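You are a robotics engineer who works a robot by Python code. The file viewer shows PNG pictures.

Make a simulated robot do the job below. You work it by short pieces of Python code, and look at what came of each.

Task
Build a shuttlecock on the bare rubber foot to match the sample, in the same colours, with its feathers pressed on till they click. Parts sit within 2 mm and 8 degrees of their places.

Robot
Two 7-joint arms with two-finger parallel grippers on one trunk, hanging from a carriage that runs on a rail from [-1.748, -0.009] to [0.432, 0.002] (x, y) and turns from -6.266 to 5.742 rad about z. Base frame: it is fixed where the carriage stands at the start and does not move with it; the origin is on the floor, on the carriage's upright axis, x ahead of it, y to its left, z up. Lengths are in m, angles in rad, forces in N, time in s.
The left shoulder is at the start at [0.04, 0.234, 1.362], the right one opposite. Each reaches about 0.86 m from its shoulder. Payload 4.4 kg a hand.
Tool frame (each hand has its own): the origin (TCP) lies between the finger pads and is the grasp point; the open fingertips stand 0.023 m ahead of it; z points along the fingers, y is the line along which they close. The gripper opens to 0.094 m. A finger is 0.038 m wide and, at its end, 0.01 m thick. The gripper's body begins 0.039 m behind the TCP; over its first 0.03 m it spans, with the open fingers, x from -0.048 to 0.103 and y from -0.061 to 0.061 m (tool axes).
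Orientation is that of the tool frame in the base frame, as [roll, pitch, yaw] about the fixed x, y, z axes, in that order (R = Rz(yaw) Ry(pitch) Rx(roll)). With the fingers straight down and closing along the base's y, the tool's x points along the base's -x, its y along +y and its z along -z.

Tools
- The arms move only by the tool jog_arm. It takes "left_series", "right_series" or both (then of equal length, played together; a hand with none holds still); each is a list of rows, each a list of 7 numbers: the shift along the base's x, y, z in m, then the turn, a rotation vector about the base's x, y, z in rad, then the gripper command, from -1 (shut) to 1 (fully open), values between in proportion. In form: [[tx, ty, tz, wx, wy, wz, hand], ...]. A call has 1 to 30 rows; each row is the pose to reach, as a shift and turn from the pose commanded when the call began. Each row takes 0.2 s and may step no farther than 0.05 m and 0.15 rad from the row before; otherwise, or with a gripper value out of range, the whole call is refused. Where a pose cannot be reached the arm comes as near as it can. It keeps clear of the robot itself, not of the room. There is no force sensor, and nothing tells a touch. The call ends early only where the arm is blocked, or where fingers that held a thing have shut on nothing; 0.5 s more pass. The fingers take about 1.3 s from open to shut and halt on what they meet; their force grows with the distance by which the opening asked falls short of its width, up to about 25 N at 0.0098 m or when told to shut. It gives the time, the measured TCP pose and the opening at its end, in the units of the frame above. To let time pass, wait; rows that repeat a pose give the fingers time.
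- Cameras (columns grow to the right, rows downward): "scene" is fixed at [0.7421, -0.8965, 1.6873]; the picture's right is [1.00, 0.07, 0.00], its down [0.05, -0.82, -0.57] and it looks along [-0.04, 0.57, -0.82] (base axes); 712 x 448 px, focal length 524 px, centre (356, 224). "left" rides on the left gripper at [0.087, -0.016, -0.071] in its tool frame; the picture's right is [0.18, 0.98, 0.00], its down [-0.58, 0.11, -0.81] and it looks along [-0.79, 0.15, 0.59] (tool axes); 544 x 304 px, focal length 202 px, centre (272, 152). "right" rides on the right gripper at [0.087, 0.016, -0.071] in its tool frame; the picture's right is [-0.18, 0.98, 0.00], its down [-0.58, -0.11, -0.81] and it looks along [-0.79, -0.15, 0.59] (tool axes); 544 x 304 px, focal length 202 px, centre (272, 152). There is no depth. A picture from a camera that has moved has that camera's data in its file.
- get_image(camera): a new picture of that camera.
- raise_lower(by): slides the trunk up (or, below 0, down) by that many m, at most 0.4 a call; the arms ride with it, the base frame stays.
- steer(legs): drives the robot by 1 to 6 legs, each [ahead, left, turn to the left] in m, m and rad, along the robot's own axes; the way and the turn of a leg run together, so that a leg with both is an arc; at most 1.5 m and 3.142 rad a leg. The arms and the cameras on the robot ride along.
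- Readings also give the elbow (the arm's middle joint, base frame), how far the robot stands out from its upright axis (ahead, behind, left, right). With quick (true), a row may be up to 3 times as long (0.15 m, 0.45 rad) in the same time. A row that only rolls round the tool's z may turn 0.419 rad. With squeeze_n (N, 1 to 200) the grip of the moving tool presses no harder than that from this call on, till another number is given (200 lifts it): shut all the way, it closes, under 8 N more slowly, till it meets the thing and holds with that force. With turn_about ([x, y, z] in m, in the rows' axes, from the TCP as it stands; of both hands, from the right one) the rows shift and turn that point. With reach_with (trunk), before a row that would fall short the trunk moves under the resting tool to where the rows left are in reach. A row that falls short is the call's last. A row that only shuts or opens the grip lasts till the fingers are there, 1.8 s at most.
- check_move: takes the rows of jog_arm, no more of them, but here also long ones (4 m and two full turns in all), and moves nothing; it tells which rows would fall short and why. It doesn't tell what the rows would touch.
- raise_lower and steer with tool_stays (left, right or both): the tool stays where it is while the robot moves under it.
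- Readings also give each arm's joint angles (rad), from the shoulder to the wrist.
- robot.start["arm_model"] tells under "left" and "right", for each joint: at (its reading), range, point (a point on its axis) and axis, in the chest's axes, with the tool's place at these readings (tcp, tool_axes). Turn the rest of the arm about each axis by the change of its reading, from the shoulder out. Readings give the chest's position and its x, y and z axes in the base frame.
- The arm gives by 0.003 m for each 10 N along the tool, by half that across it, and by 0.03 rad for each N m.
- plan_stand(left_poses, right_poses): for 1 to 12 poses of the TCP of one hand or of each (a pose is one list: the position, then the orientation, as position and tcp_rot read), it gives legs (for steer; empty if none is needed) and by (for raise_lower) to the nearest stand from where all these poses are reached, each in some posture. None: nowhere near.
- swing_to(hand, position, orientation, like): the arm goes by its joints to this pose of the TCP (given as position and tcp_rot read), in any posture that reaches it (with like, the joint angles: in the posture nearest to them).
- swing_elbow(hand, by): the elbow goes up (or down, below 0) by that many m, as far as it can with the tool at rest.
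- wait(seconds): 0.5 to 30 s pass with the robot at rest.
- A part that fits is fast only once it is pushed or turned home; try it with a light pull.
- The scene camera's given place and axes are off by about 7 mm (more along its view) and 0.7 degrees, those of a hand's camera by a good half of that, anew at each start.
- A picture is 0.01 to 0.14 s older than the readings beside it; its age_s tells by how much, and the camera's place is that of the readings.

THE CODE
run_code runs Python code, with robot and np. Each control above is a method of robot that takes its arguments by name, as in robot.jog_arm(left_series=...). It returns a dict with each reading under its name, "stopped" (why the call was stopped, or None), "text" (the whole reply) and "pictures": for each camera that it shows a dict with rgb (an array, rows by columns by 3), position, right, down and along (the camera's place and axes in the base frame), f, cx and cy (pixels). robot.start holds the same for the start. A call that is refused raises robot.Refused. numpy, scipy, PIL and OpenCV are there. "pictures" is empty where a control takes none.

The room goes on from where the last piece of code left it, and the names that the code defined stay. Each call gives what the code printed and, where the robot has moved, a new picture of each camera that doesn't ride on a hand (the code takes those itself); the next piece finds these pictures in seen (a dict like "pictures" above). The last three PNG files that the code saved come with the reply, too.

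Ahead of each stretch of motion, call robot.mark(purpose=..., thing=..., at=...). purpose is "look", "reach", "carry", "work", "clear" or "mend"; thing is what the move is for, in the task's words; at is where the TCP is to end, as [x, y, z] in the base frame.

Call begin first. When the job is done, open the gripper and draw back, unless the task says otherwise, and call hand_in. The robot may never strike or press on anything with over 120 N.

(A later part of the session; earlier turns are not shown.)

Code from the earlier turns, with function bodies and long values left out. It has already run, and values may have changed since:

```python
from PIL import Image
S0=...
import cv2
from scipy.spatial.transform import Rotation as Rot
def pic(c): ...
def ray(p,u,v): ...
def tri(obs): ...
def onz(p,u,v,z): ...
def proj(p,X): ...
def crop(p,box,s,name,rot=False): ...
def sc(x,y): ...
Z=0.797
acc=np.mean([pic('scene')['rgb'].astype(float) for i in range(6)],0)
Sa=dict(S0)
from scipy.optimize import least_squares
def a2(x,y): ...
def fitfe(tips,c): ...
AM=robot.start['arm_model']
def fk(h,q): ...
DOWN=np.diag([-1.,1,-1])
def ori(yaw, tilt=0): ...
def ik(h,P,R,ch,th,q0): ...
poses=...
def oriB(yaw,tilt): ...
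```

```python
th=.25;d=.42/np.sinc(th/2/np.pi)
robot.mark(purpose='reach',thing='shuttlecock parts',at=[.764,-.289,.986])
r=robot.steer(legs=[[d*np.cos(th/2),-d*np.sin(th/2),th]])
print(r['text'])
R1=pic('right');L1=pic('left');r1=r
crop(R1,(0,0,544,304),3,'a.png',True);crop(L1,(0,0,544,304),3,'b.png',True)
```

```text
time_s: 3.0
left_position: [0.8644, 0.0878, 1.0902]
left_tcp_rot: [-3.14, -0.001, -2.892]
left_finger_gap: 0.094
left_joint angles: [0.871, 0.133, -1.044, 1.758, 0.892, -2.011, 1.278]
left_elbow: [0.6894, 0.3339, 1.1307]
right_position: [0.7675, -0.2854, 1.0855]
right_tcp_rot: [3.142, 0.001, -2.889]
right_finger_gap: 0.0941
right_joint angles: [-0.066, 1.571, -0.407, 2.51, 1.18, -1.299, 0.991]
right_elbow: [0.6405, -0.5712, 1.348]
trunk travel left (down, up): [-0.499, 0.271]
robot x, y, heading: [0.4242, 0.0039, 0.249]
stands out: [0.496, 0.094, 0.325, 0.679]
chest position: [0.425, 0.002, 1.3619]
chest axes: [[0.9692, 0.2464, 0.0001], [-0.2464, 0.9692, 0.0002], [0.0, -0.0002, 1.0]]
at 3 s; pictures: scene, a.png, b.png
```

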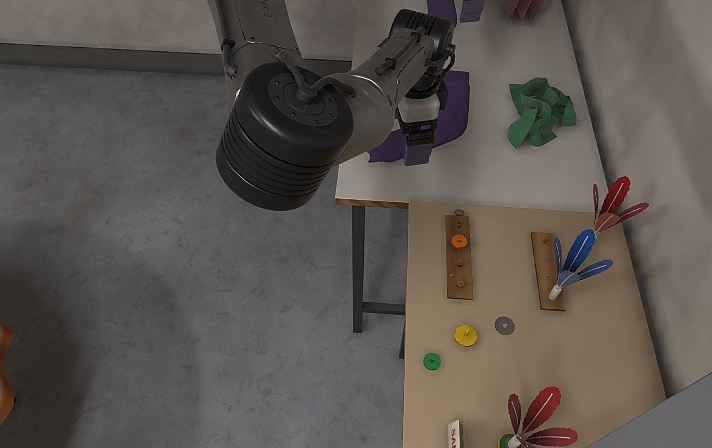

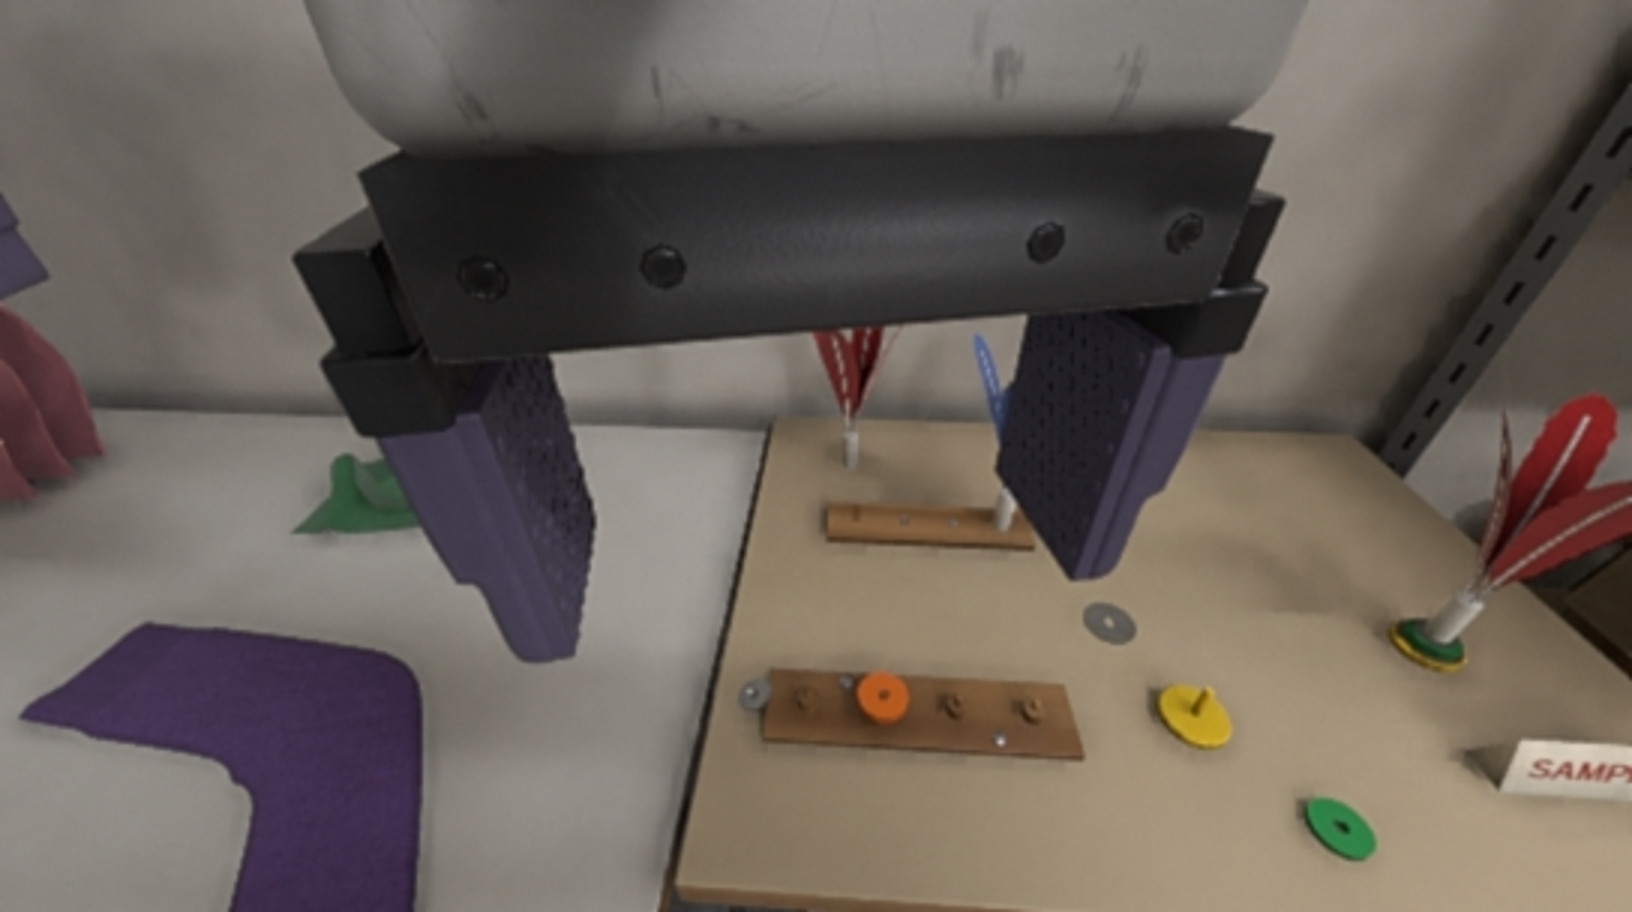

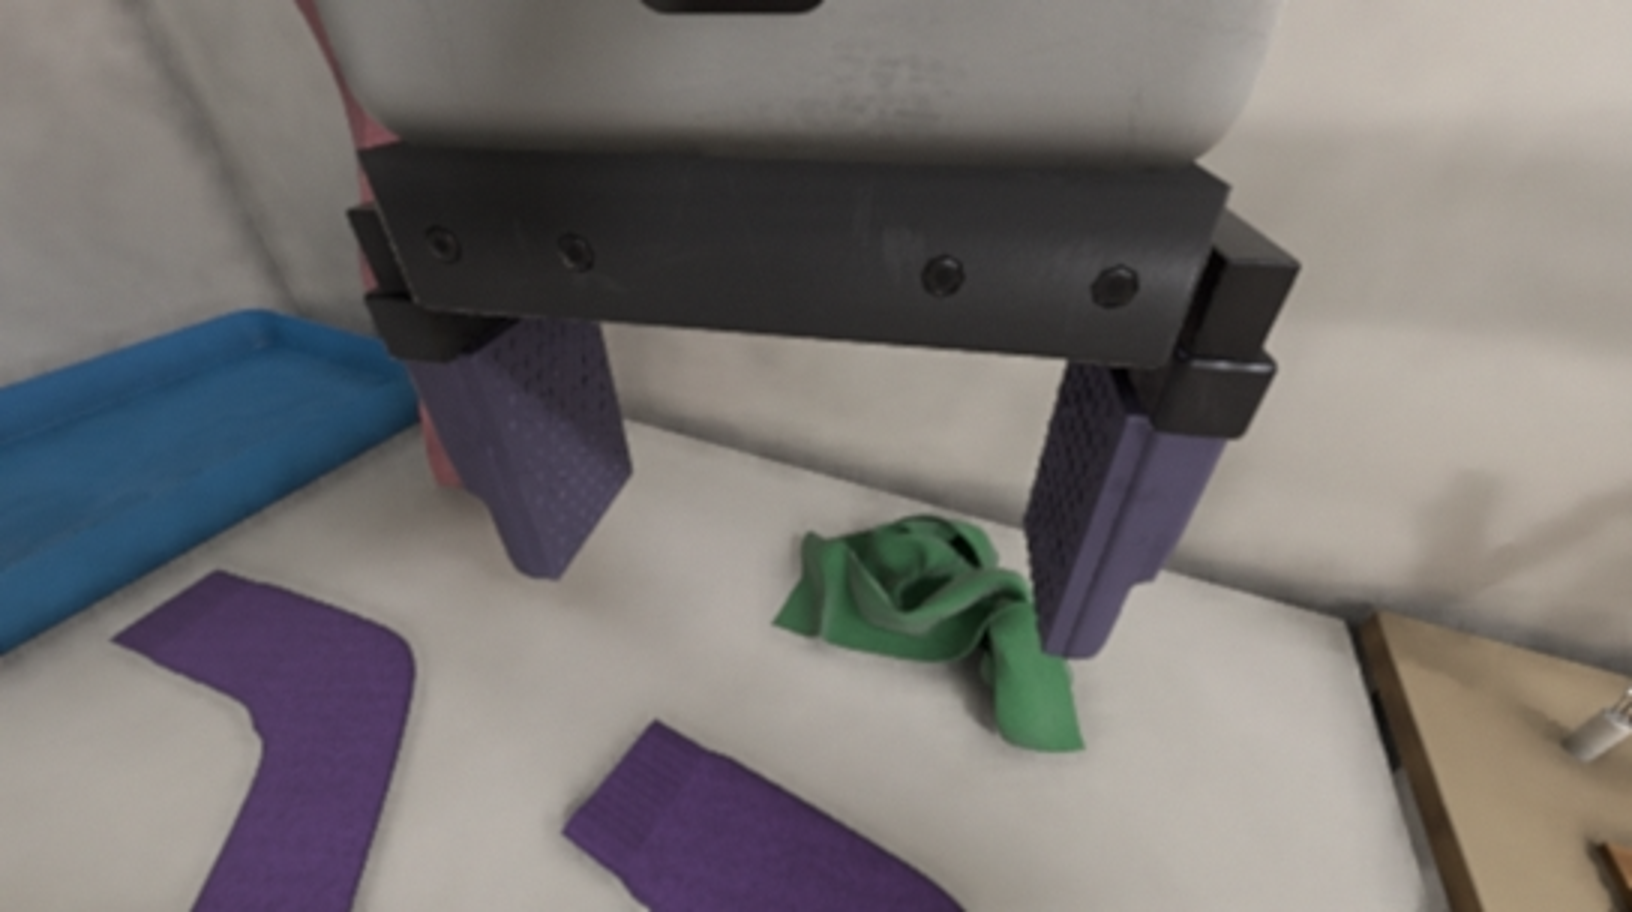

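```python
def avg(c,n=5):
    ps=[pic(c) for i in range(n)];p=dict(ps[-1]);p['fl']=np.mean([q['rgb'].astype(float) for q in ps],0);p['rgb']=p['fl'].round().astype(np.uint8);return p
R1=avg('right')
def r3(x,y): return (543.5-x/3,303.5-y/3)
print('sock',tri([(S0,469,72),(R1,*r3(150,623)),(L1,*r3(657,720))]))
print('sock',tri([(S0,469,72),(L1,*r3(657,720))]))
for n,a,b in [('green',(210,1006),(1341,826)),('big',(574,828),(1109,622)),('small',(347,263),(752,692)),('post',(394,848),(1209,691))]:
    print(n,tri([(S0,*sc(*a)),(R1,*r3(*b))]))
crop(R1,(35,70,95,120),20,'a.png',True)
crop(R1,(230,50,310,95),16,'b.png',True)
print({k:v for k,v in R1.items() if k not in('rgb','fl')})
```

```text
sock (array([0.9573, 0.2523, 0.7652]), [np.float64(0.012522873942003732), np.float64(0.005814712575934621), np.float64(0.008094030986773982)])
sock (array([0.9585, 0.2477, 0.7704]), [np.float64(0.010023692584008015), np.float64(0.010023692584007848)])
green (array([ 0.8465, -0.5643,  0.8029]), [np.float64(0.00528877213904823), np.float64(0.005288772139048264)])
big (array([ 0.9818, -0.4868,  0.7962]), [np.float64(0.0049242434650707805), np.float64(0.0049242434650706894)])
small (array([ 0.9122, -0.2324,  0.7903]), [np.float64(0.005216948988877741), np.float64(0.0052169489888776914)])
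post (array([ 0.9085, -0.5131,  0.8277]), [np.float64(0.005794213136973732), np.float64(0.005794213136973778)])
{'position': array([ 0.6782, -0.2919,  1.1566]), 'right': array([-0.0654,  0.9979, -0.0004]), 'down': array([0.5906, 0.039 , 0.806 ]), 'along': array([ 0.8043,  0.0524, -0.5919]), 'f': 202.3, 'cx': 272.0, 'cy': 152.0, 'age_s': 0.029}
at 3 s; pictures: a.png, b.png
```

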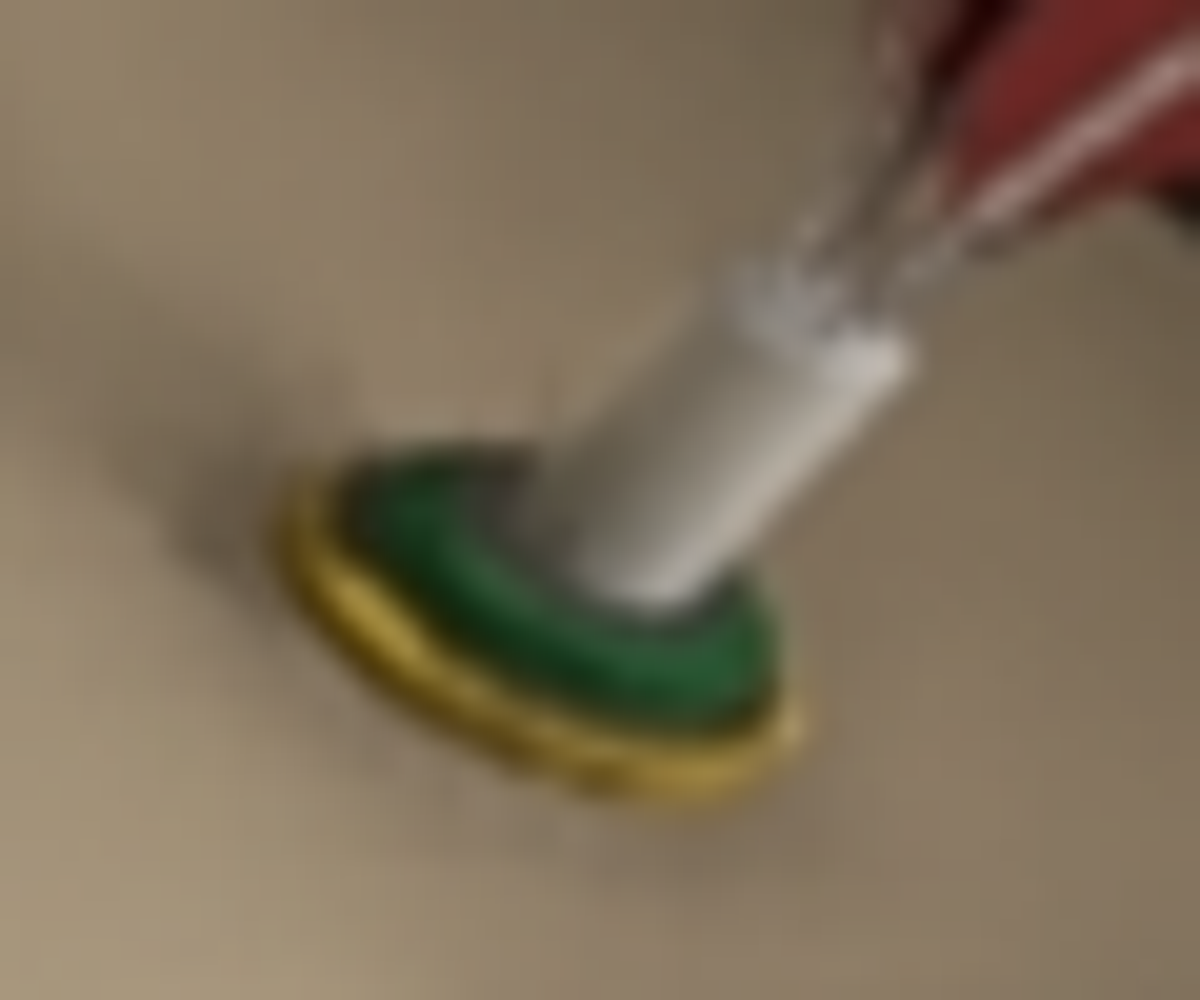

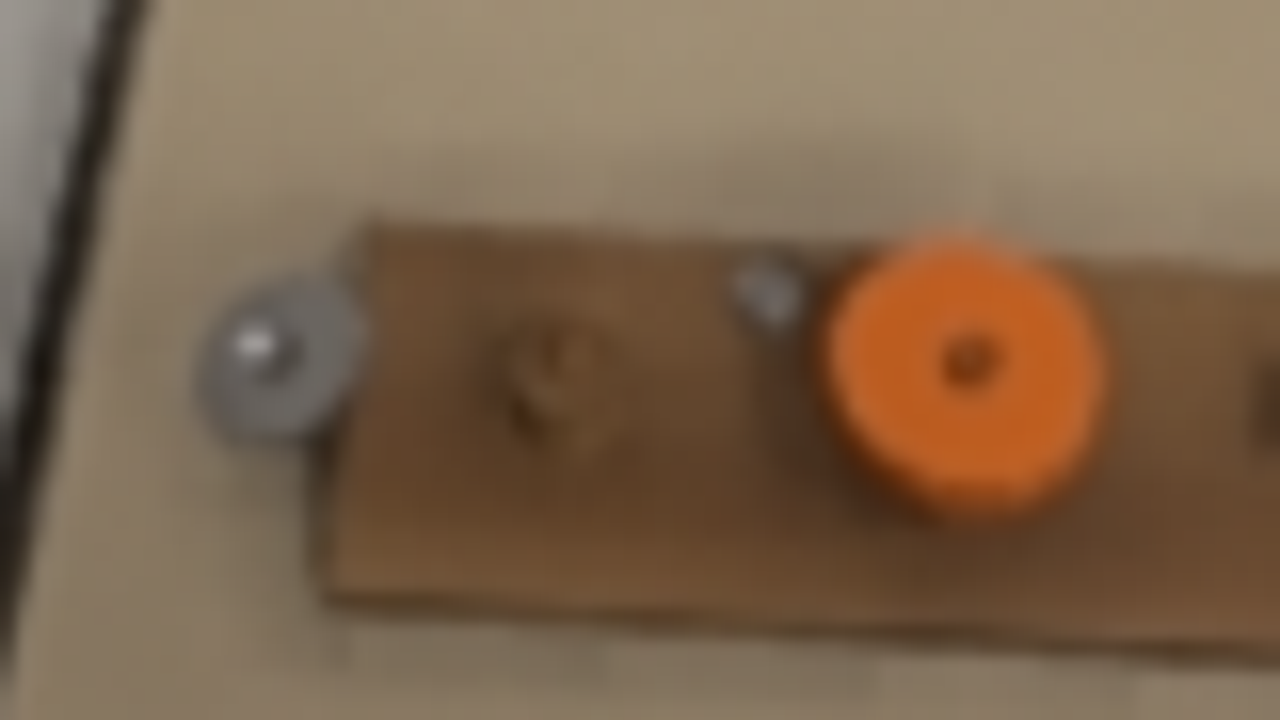

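```python
def RR(r,h='right'): return Rot.from_euler('xyz',r[h+'_tcp_rot']).as_matrix()
def gv(gap): return float(np.clip(gap/0.094*2-1,-1,1))
V={'1':dict(p=R1,r=r1)}
robot.mark(purpose='reach',thing='large washer',at=[.983,-.486,.82])
r=robot.raise_lower(by=-0.1)
print(r['text'])
V['2']=dict(p=avg('right'),r=r)
C=dict(P=np.array(r['right_position'],float),R=RR(r),g=1.0)
from scipy.interpolate import PchipInterpolator
def mkrows(wps,v=0.035,w=0.12,n=None):
    # wps: list of (P,R,g); a smooth path through them, eased at both ends
    pts=[np.r_[0,0,0,0,0,0,C['g']]]
    for P,R,g in wps:
        pts.append(np.r_[np.array(P)-C['P'],Rot.from_matrix(R@C['R'].T).as_rotvec(),g])
    pts=np.array(pts);d=np.diff(pts,axis=0)
    s=np.r_[0,np.cumsum(np.maximum(np.maximum(np.linalg.norm(d[:,:3],axis=1)/v,np.linalg.norm(d[:,3:6],axis=1)/w),1e-3))]
    if n is None: n=int(min(30,np.ceil(s[-1]*1.15)+1))
    t=np.arange(1,n+1)/n;t=0.5*t+0.5*(3*t*t-2*t**3)
    rows=PchipInterpolator(s,pts)(t*s[-1]);rows[:,6]=np.clip(rows[:,6],-1,1)
    return rows
LOG=[]
def go(wps,v=0.035,w=0.12,n=None,check=False,**kw):
    rows=mkrows(wps,v,w,n)
    if check:
        print(len(rows),robot.check_move(right_series=rows.tolist())['text']);return
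    r=robot.jog_arm(right_series=rows.tolist(),**kw)
    C['P']=np.array(wps[-1][0],float);C['R']=wps[-1][1];C['g']=wps[-1][2];C['r']=r
    LOG.append((C['P'].copy(),C['R'].copy(),r))
    print('stopped',r['stopped'],'t',r['time_s'],'pos',r['right_position'],'err mm',(np.array(r['right_position'])-C['P'])*1000,'rot err',Rot.from_matrix(RR(r)@C['R'].T).as_rotvec(),'gap',r['right_finger_gap'],'q',r['right_joint angles'],'chest',r['chest position'])
    if r['stopped']: print(r['text'])
    return r
def snap(k,show='a.png',rot=True):
    p=avg('right');V[k]=dict(p=p,r=C['r'],P=C['P'].copy(),R=C['R'].copy())
    if show: crop(p,(0,0,544,304),3,show,rot)
    return p
r=go([([.88,-.48,.895],ori(0),1.0)])
p=snap('3')
crop(V['2']['p'],(230,70,330,130),12,'b.png',True)
```

```text
time_s: 4.7
left_position: [0.8667, 0.0891, 0.9916]
left_tcp_rot: [-3.14, -0.001, -2.892]
left_finger_gap: 0.094
left_joint angles: [0.871, 0.133, -1.042, 1.761, 0.892, -2.012, 1.276]
left_elbow: [0.6905, 0.3344, 1.0343]
right_position: [0.7685, -0.2855, 0.987]
right_tcp_rot: [-3.14, 0.001, -2.889]
right_finger_gap: 0.0941
right_joint angles: [-0.248, 1.569, -0.222, 2.512, 1.182, -1.304, 0.993]
right_elbow: [0.64, -0.5729, 1.2443]
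trunk travel left (down, up): [-0.399, 0.371]
robot x, y, heading: [0.4246, 0.004, 0.249]
stands out: [0.496, 0.094, 0.326, 0.679]
chest position: [0.4248, 0.0021, 1.2613]
chest axes: [[0.9692, 0.2464, 0.0001], [-0.2464, 0.9692, 0.0], [-0.0001, 0.0, 1.0]]
stopped None t 7.0 pos [0.8796, -0.4805, 0.8952] err mm [-0.4 -0.5  0.2] rot err [-0.0006  0.006  -0.0046] gap 0.0941 q [-0.243, 1.621, -0.431, 1.775, 1.477, -0.908, 0.483] chest [0.4247, 0.002, 1.2613]
at 7 s; pictures: scene, a.png, b.png
```

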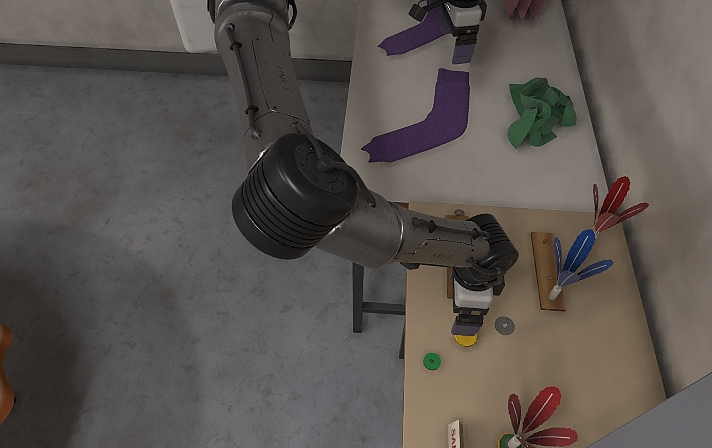

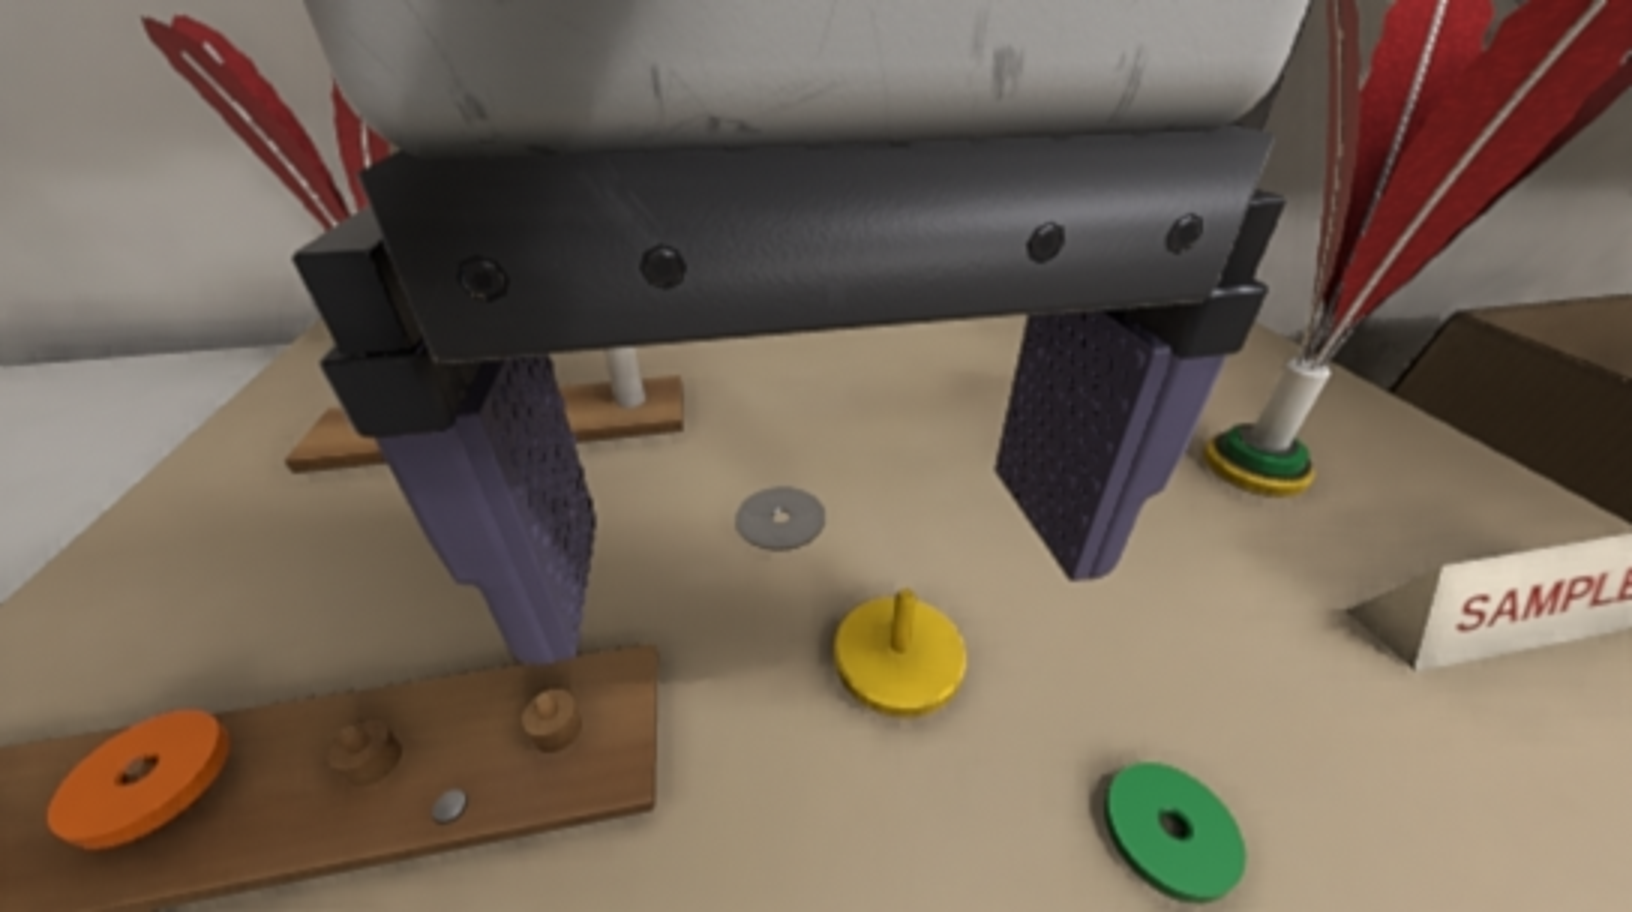

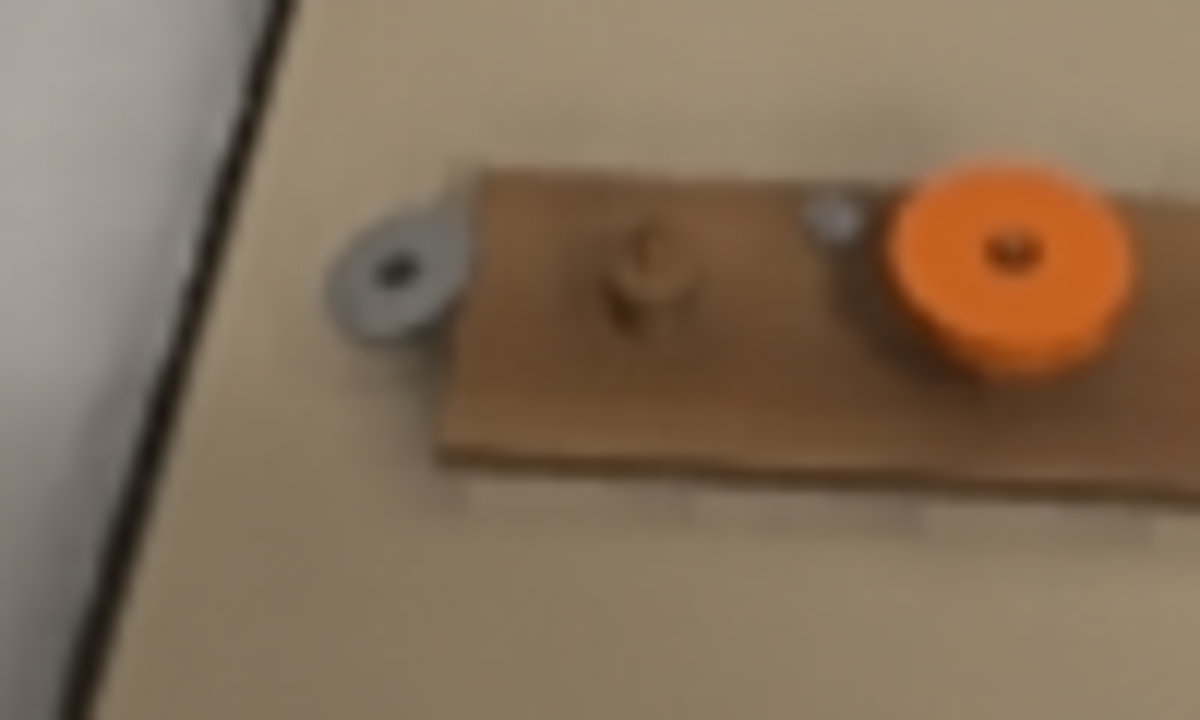

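```python
def zoom(p,c,hw,hh,s,name,pts=None,rot=True,gain=1.0):
    x0=int(round(c[0]))-hw;y0=int(round(c[1]))-hh
    im=Image.fromarray(np.clip(p['rgb']*gain,0,255).astype(np.uint8)).crop((x0,y0,x0+2*hw,y0+2*hh)).resize((2*hw*s,2*hh*s),Image.BICUBIC)
    a=np.array(im)
    if pts is not None:
        for u,v in pts: cv2.circle(a,(int(round((u-x0+.5)*s)),int(round((v-y0+.5)*s))),2,(0,255,255),-1)
    if rot:a=a[::-1,::-1]
    Image.fromarray(a).save(name)
    return (lambda x,y:(x0+2*hw-x/s-.5,y0+2*hh-y/s-.5)) if rot else (lambda x,y:(x0+x/s-.5,y0+y/s-.5))
p=V['3']['p']
za=zoom(p,r3(1265,440),30,30,18,'a.png',gain=1.4)
zb=zoom(p,r3(850,600),45,45,13,'b.png')
# nominal camera in the tool frame
Rn=np.array([[-0.1838,0.983,0],[-0.5805,-0.1085,-0.807],[-0.7933,-0.1483,0.5905]]).T
u_,_,v_=np.linalg.svd(Rn);Rn=u_@v_;tn=np.array([.087,.016,-.071])
def cam(P,R,t=None,Rc=None):
    t=CT if t is None else t;Rc=CR if Rc is None else Rc
    M=R@Rc
    return dict(position=np.array(P)+R@t,right=M[:,0],down=M[:,1],along=M[:,2],f=202.3,cx=271.5,cy=151.5)
CT=tn.copy();CR=Rn.copy()
c0=cam([0,0,0],np.eye(3))
pts=[proj(c0,[x,y,.023]) for y in(-.047,.047) for x in np.linspace(-.019,.019,20)]+[proj(c0,[x,y,z]) for y in(-.047,.047) for x in (-.019,.019) for z in np.linspace(-.023,.023,20)]
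zc=zoom(p,(275,140),140,70,6,'c.png',pts,gain=1.5)
for k in V:
    r=V[k]['r'];q=V[k]['p'];print(RR(r).T@(q['position']-r['right_position']),Rot.from_matrix(RR(r).T@np.c_[q['right'],q['down'],q['along']]@Rn.T).as_rotvec())
```

```text
[ 0.088   0.016  -0.0712] [-0.0003  0.0028  0.0024]
[ 0.0874  0.0161 -0.0708] [-0.0013  0.0019  0.0007]
[ 0.0877  0.0166 -0.0694] [-0.0015  0.0002 -0.0014]
at 7 s; pictures: a.png, b.png, c.png
```

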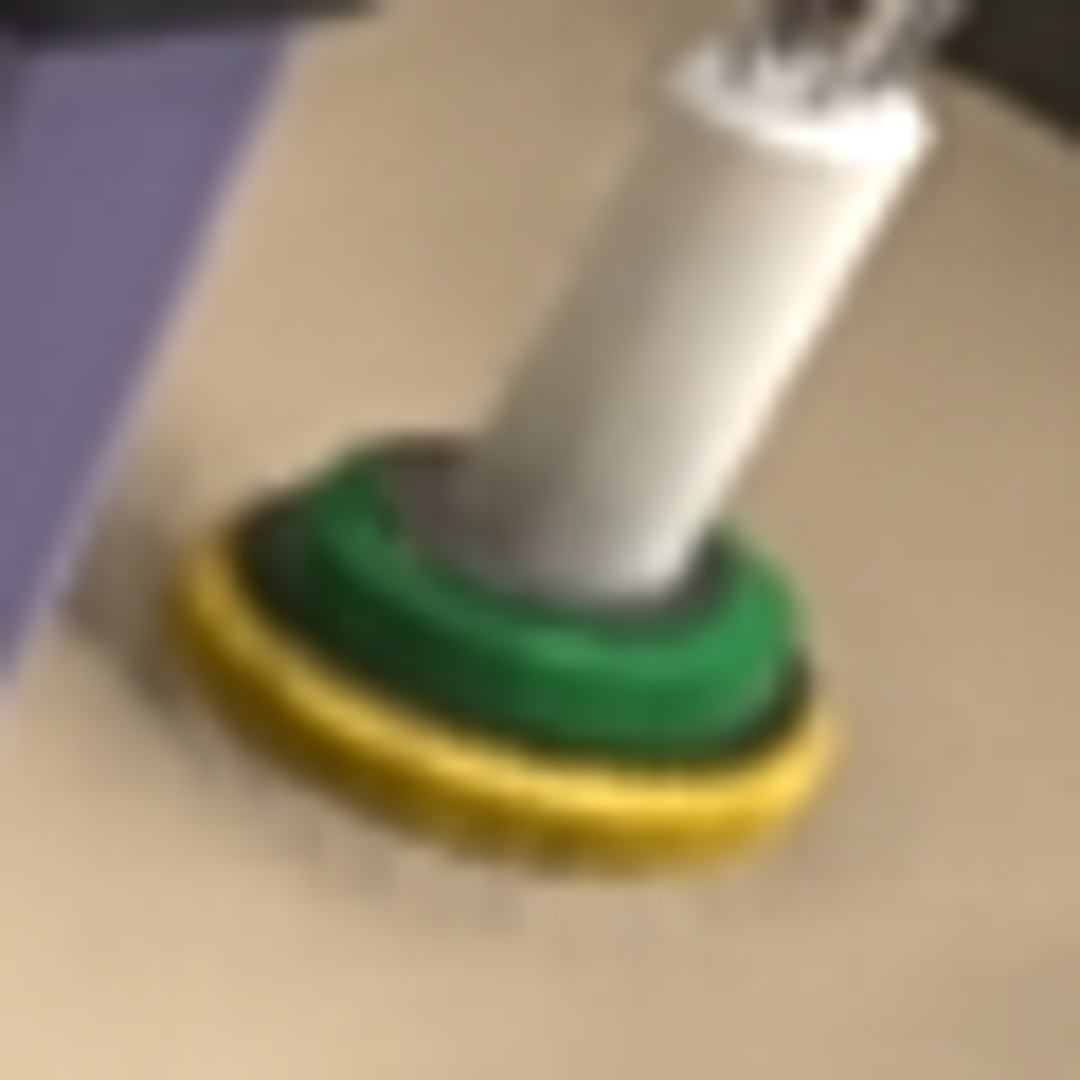

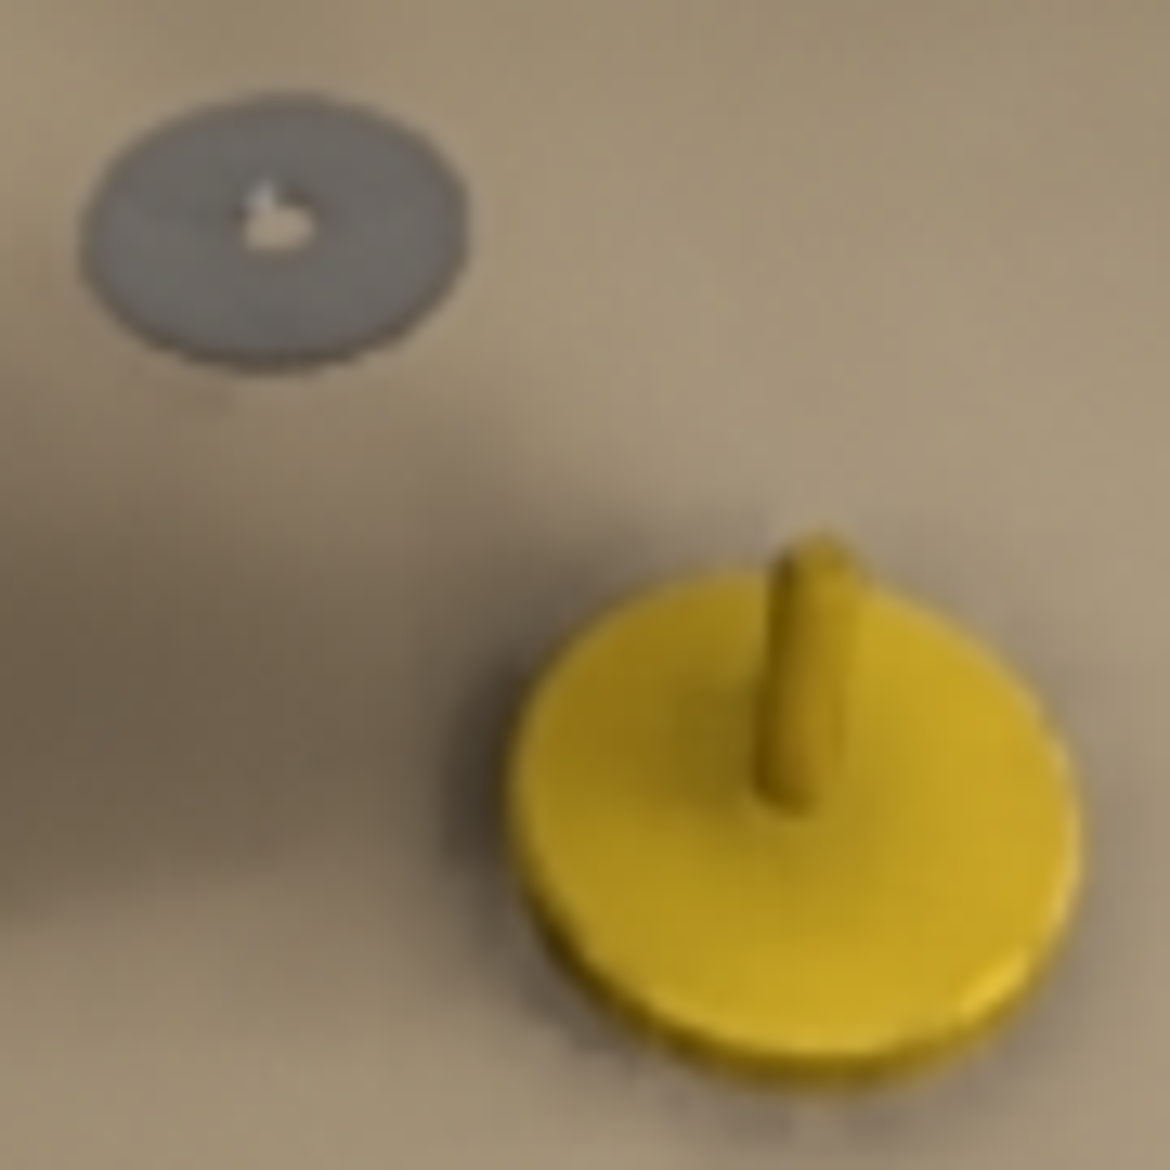

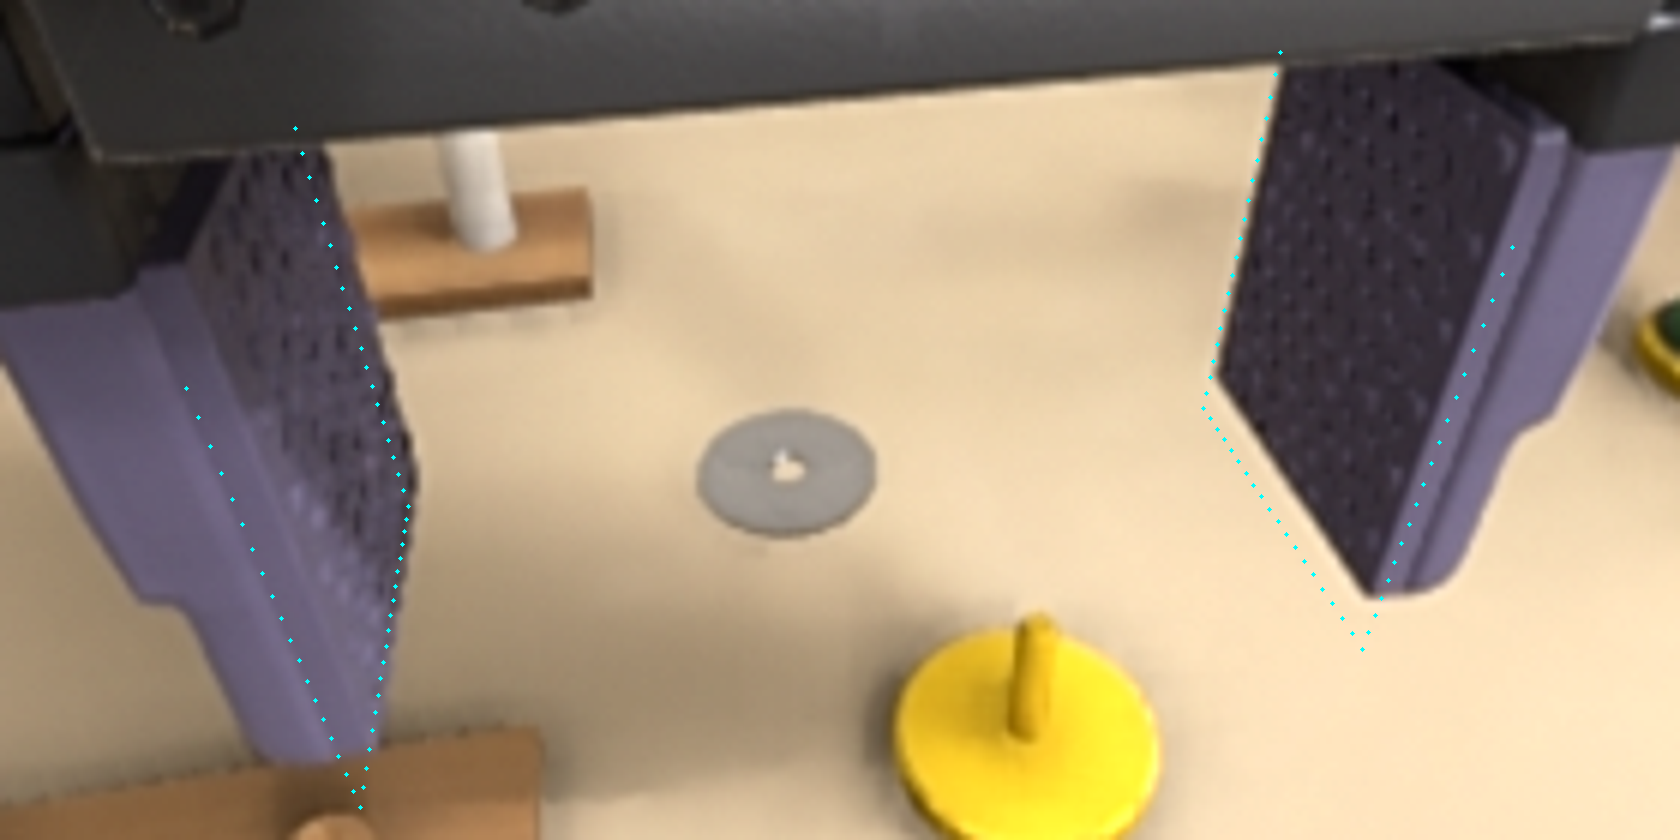

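```python
from scipy.ndimage import map_coordinates,gaussian_filter1d
FC=[([-.019,.047,.023],zc(418,472)),([.019,.047,.023],zc(377,759)),([-.019,-.047,.023],zc(1213,378)),([.019,-.047,.023],zc(1370,599))]
def f(x):
    c=cam([0,0,0],np.eye(3),tn+x[:3],Rot.from_rotvec(x[3:]).as_matrix()@Rn)
    return np.concatenate([(proj(c,X)-np.array(u))/.5 for X,u in FC]+[x[:3]/.003,x[3:]/.006])
s=least_squares(f,np.zeros(6));print(s.x,s.fun)
X0=s.x;CT=tn+s.x[:3];CR=Rot.from_rotvec(s.x[3:]).as_matrix()@Rn
def vpose(k):
    r=V[k]['r'];q=V[k]['p']
    R2=np.c_[q['right'],q['down'],q['along']]@Rn.T
    R=Rot.from_matrix([RR(r),R2]).mean().as_matrix()
    return (np.array(r['right_position'])+q['position']-R@tn)/2,R
for k in V: V[k]['pose']=vpose(k)
def vc(k): return cam(*V[k].get('fit',V[k]['pose']))
for n,a,b in [('green',(1176,822),(1341,826)),('big',(781,515),(1109,622)),('post',(906,594),(1209,691)),('screw',(449,805),(1000,741)),('corner',(654,803),(1083,757))]:
    print(n,tri([(vc('3'),*r3(*a)),(vc('1'),*r3(*b))]))
crop(V['2']['p'],(0,0,544,304),3,'a.png',True)
```

```text
[ 0.0029  0.0016  0.0031 -0.0026 -0.002   0.003 ] [-0.7121  0.3426  0.1549 -0.0326  0.9985  1.4032 -0.3116 -1.5282  0.9677
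  0.5362  1.03   -0.44   -0.3324  0.4989]
green (array([ 0.8389, -0.562 ,  0.8004]), [np.float64(0.00026083716782824136), np.float64(0.0002608371678282652)])
big (array([ 0.971 , -0.4827,  0.7989]), [np.float64(0.0002643425748181434), np.float64(0.0002643425748181294)])
post (array([ 0.898 , -0.5089,  0.8289]), [np.float64(0.00015802819549216195), np.float64(0.00015802819549198444)])
screw (array([ 0.8738, -0.3866,  0.8051]), [np.float64(0.0009971392529648684), np.float64(0.0009971392529647388)])
corner (array([ 0.8687, -0.435 ,  0.7996]), [np.float64(0.0002526526769778129), np.float64(0.0002526526769777622)])
at 7 s; pictures: a.png
```

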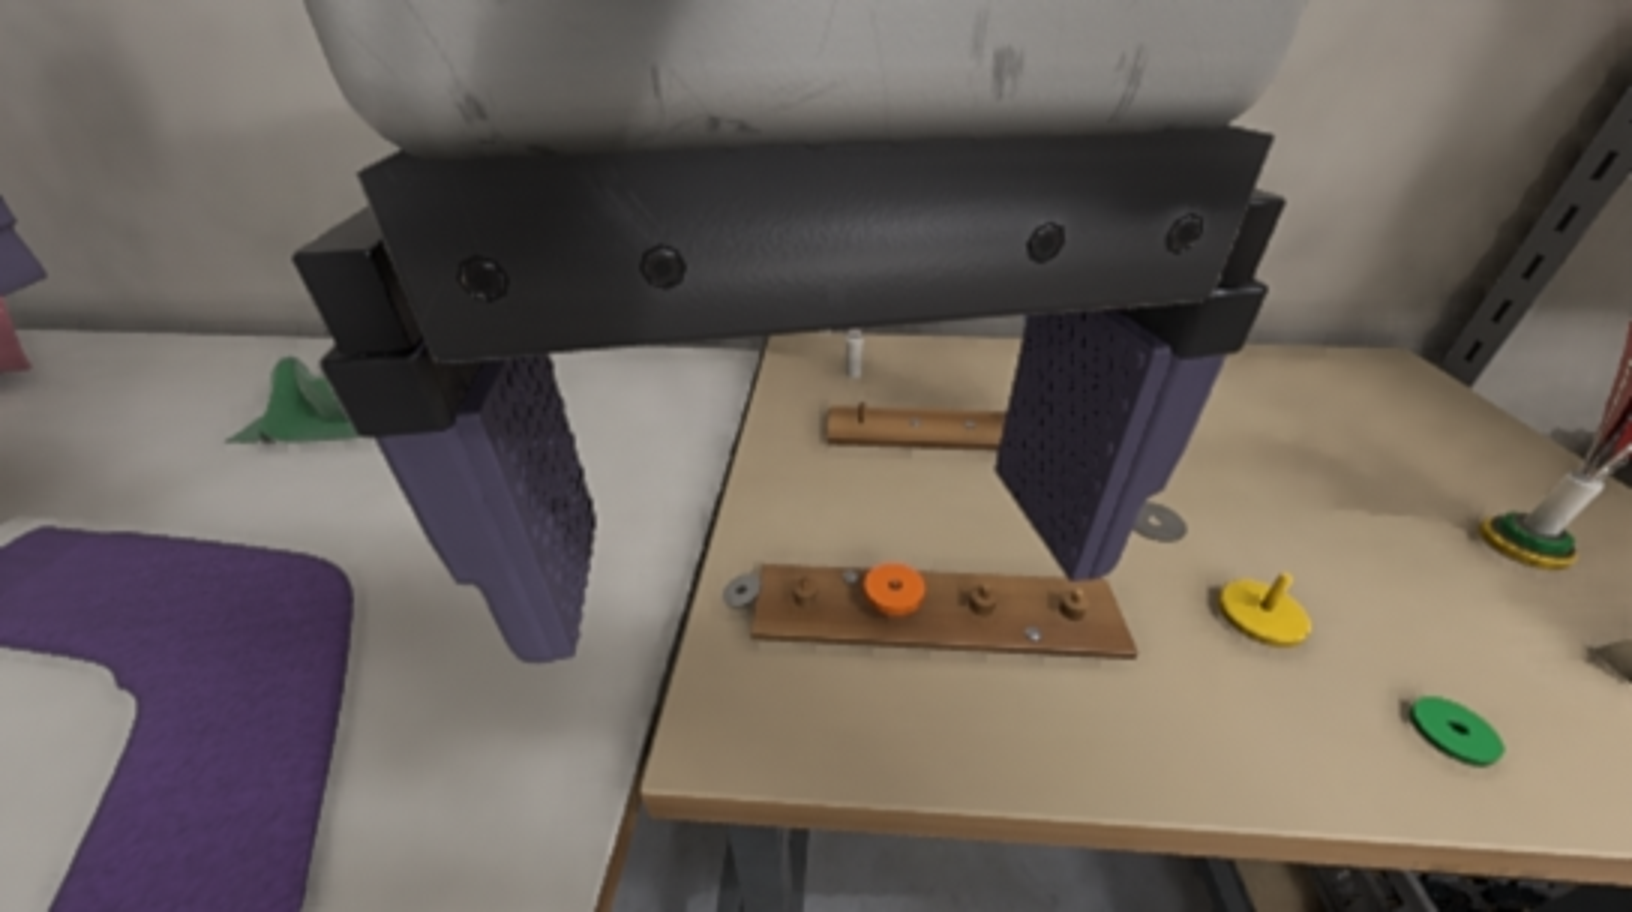

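```python
robot.mark(purpose='reach',thing='large washer',at=[.971,-.483,.82])
r=go([([.94,-.482,.878],ori(.2),gv(.065)),([.971,-.4827,.845],ori(.3),gv(.054))])
p=snap('4')
```

```text
stopped None t 8.5 pos [0.9707, -0.4831, 0.844] err mm [-0.3 -0.4 -1. ] rot err [-0.0012  0.0017  0.0006] gap 0.0546 q [0.199, 1.15, -0.431, 1.368, 1.194, -1.299, -0.068] chest [0.4247, 0.0022, 1.2614]
at 8 s; pictures: scene, a.png
```

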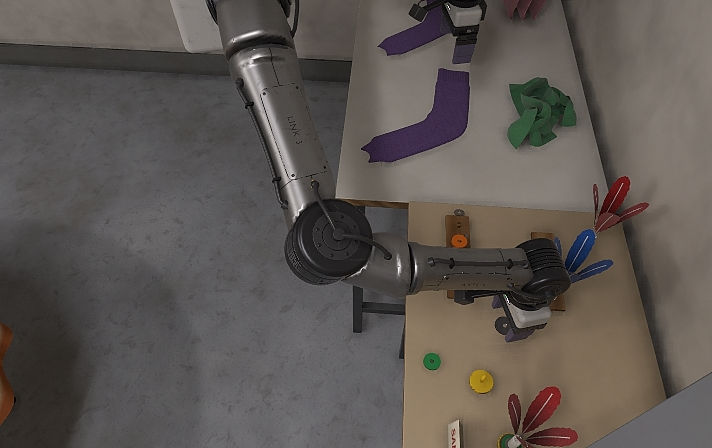

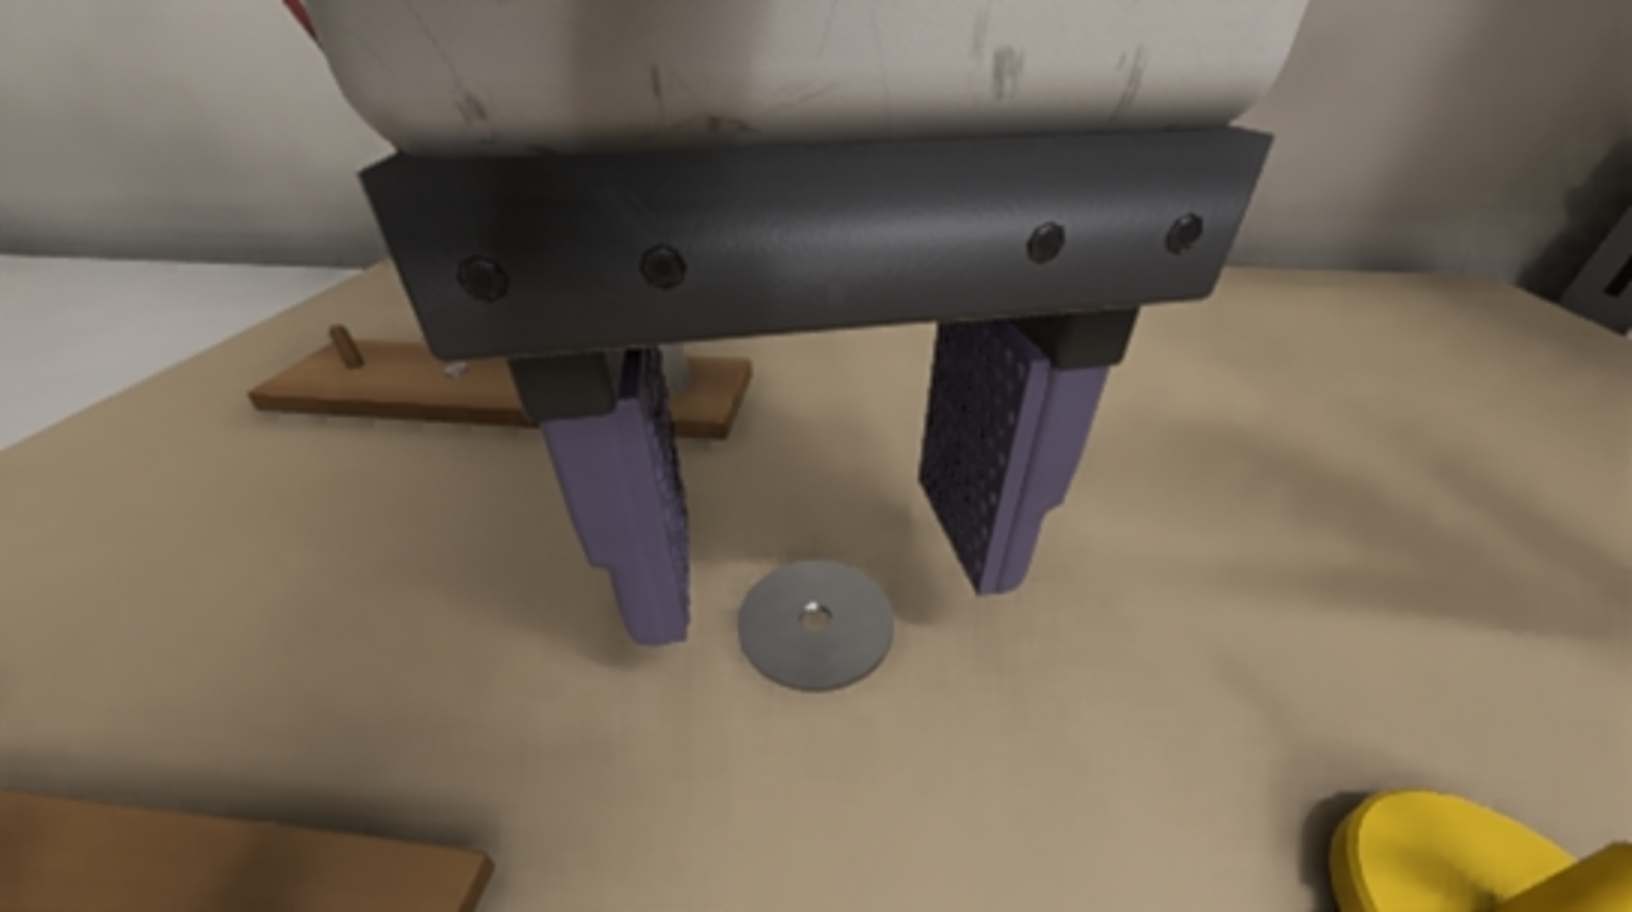

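```python
S1=avg('scene')
crop(S1,(400,280,620,448),6,'b.png')
print(onz(S0,465.6,335.2,.802),onz(S1,481,381,.802),onz(S1,481,381,.802)-onz(S0,465.6,335.2,.802))
def circ(c,r,n=72,R=None):
    a=np.arange(n)*2*np.pi/n;q=np.c_[r*np.cos(a),r*np.sin(a),0*a]
    if R is not None:q=q@R.T
    return np.array(c)+q
def cyl(x,y,z0,h,r,R=None):
    ax=np.array([0,0,1.]) if R is None else R[:,2]
    return np.r_[circ([x,y,z0],r,R=R),circ(np.array([x,y,z0])+h*ax,r,R=R)]
def sup(uv,N): return (uv@N.T).max(0)
def edges(p,uv,feat,rng=3,n=48,thr=0,keep=None):
    # silhouette points of a convex shape; feat is high inside it
    from scipy.spatial import ConvexHull
    H=uv[ConvexHull(uv).vertices];E=np.roll(H,-1,0)-H;L=np.linalg.norm(E,axis=1);S=np.r_[0,np.cumsum(L)]
    F=feat(p['fl']);out=[];ts=np.arange(-rng,rng+.01,.1)
    for s in (np.arange(n)+.5)*S[-1]/n:
        i=np.searchsorted(S,s)-1;q=H[i]+E[i]*(s-S[i])/L[i];nn=np.array([E[i,1],-E[i,0]])/L[i]
        if keep is not None and not keep(q,nn):continue
        pp=q+ts[:,None]*nn
        if pp.min()<0 or pp[:,0].max()>F.shape[1]-1 or pp[:,1].max()>F.shape[0]-1:continue
        g=-gaussian_filter1d(map_coordinates(F,[pp[:,1],pp[:,0]],order=3,mode='nearest'),4,order=1,mode='nearest')*10
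        j=g.argmax()
        if j<2 or j>len(ts)-3 or g[j]<=thr:continue
        out.append(np.r_[pp[j],nn])
    return np.array(out).reshape(-1,4)
lum=lambda a:a@[.299,.587,.114]
fgrey=lambda a:-lum(a)
fgreen=lambda a:-a[...,0]
fyel=lambda a:-a[...,2]
e=edges(V['4']['p'],proj(vc('4'),cyl(.971,-.4827,.796,.0016,.018)),fgrey,4)
zoom(V['4']['p'],r3(815,600),70,40,11,'a.png',np.r_[e[:,:2],proj(vc('4'),circ([.971,-.4827,.797],.018,200))])
zc4=zoom(V['4']['p'],r3(815,560),80,45,10,'c.png',gain=1.4)
```

```text
[ 0.9135 -0.5106  0.802 ] [ 0.9353 -0.5922  0.802 ] [ 0.0218 -0.0816  0.    ]
Traceback (most recent call last):
  File "code12", line 32, in <module>
    e=edges(V['4']['p'],proj(vc('4'),cyl(.971,-.4827,.796,.0016,.018)),fgrey,4)
                             ~~^^^^^
  File "code10", line 15, in vc
    def vc(k): return cam(*V[k].get('fit',V[k]['pose']))
                                          ~~~~^^^^^^^^
KeyError: 'pose'
at 8 s; pictures: b.png
```

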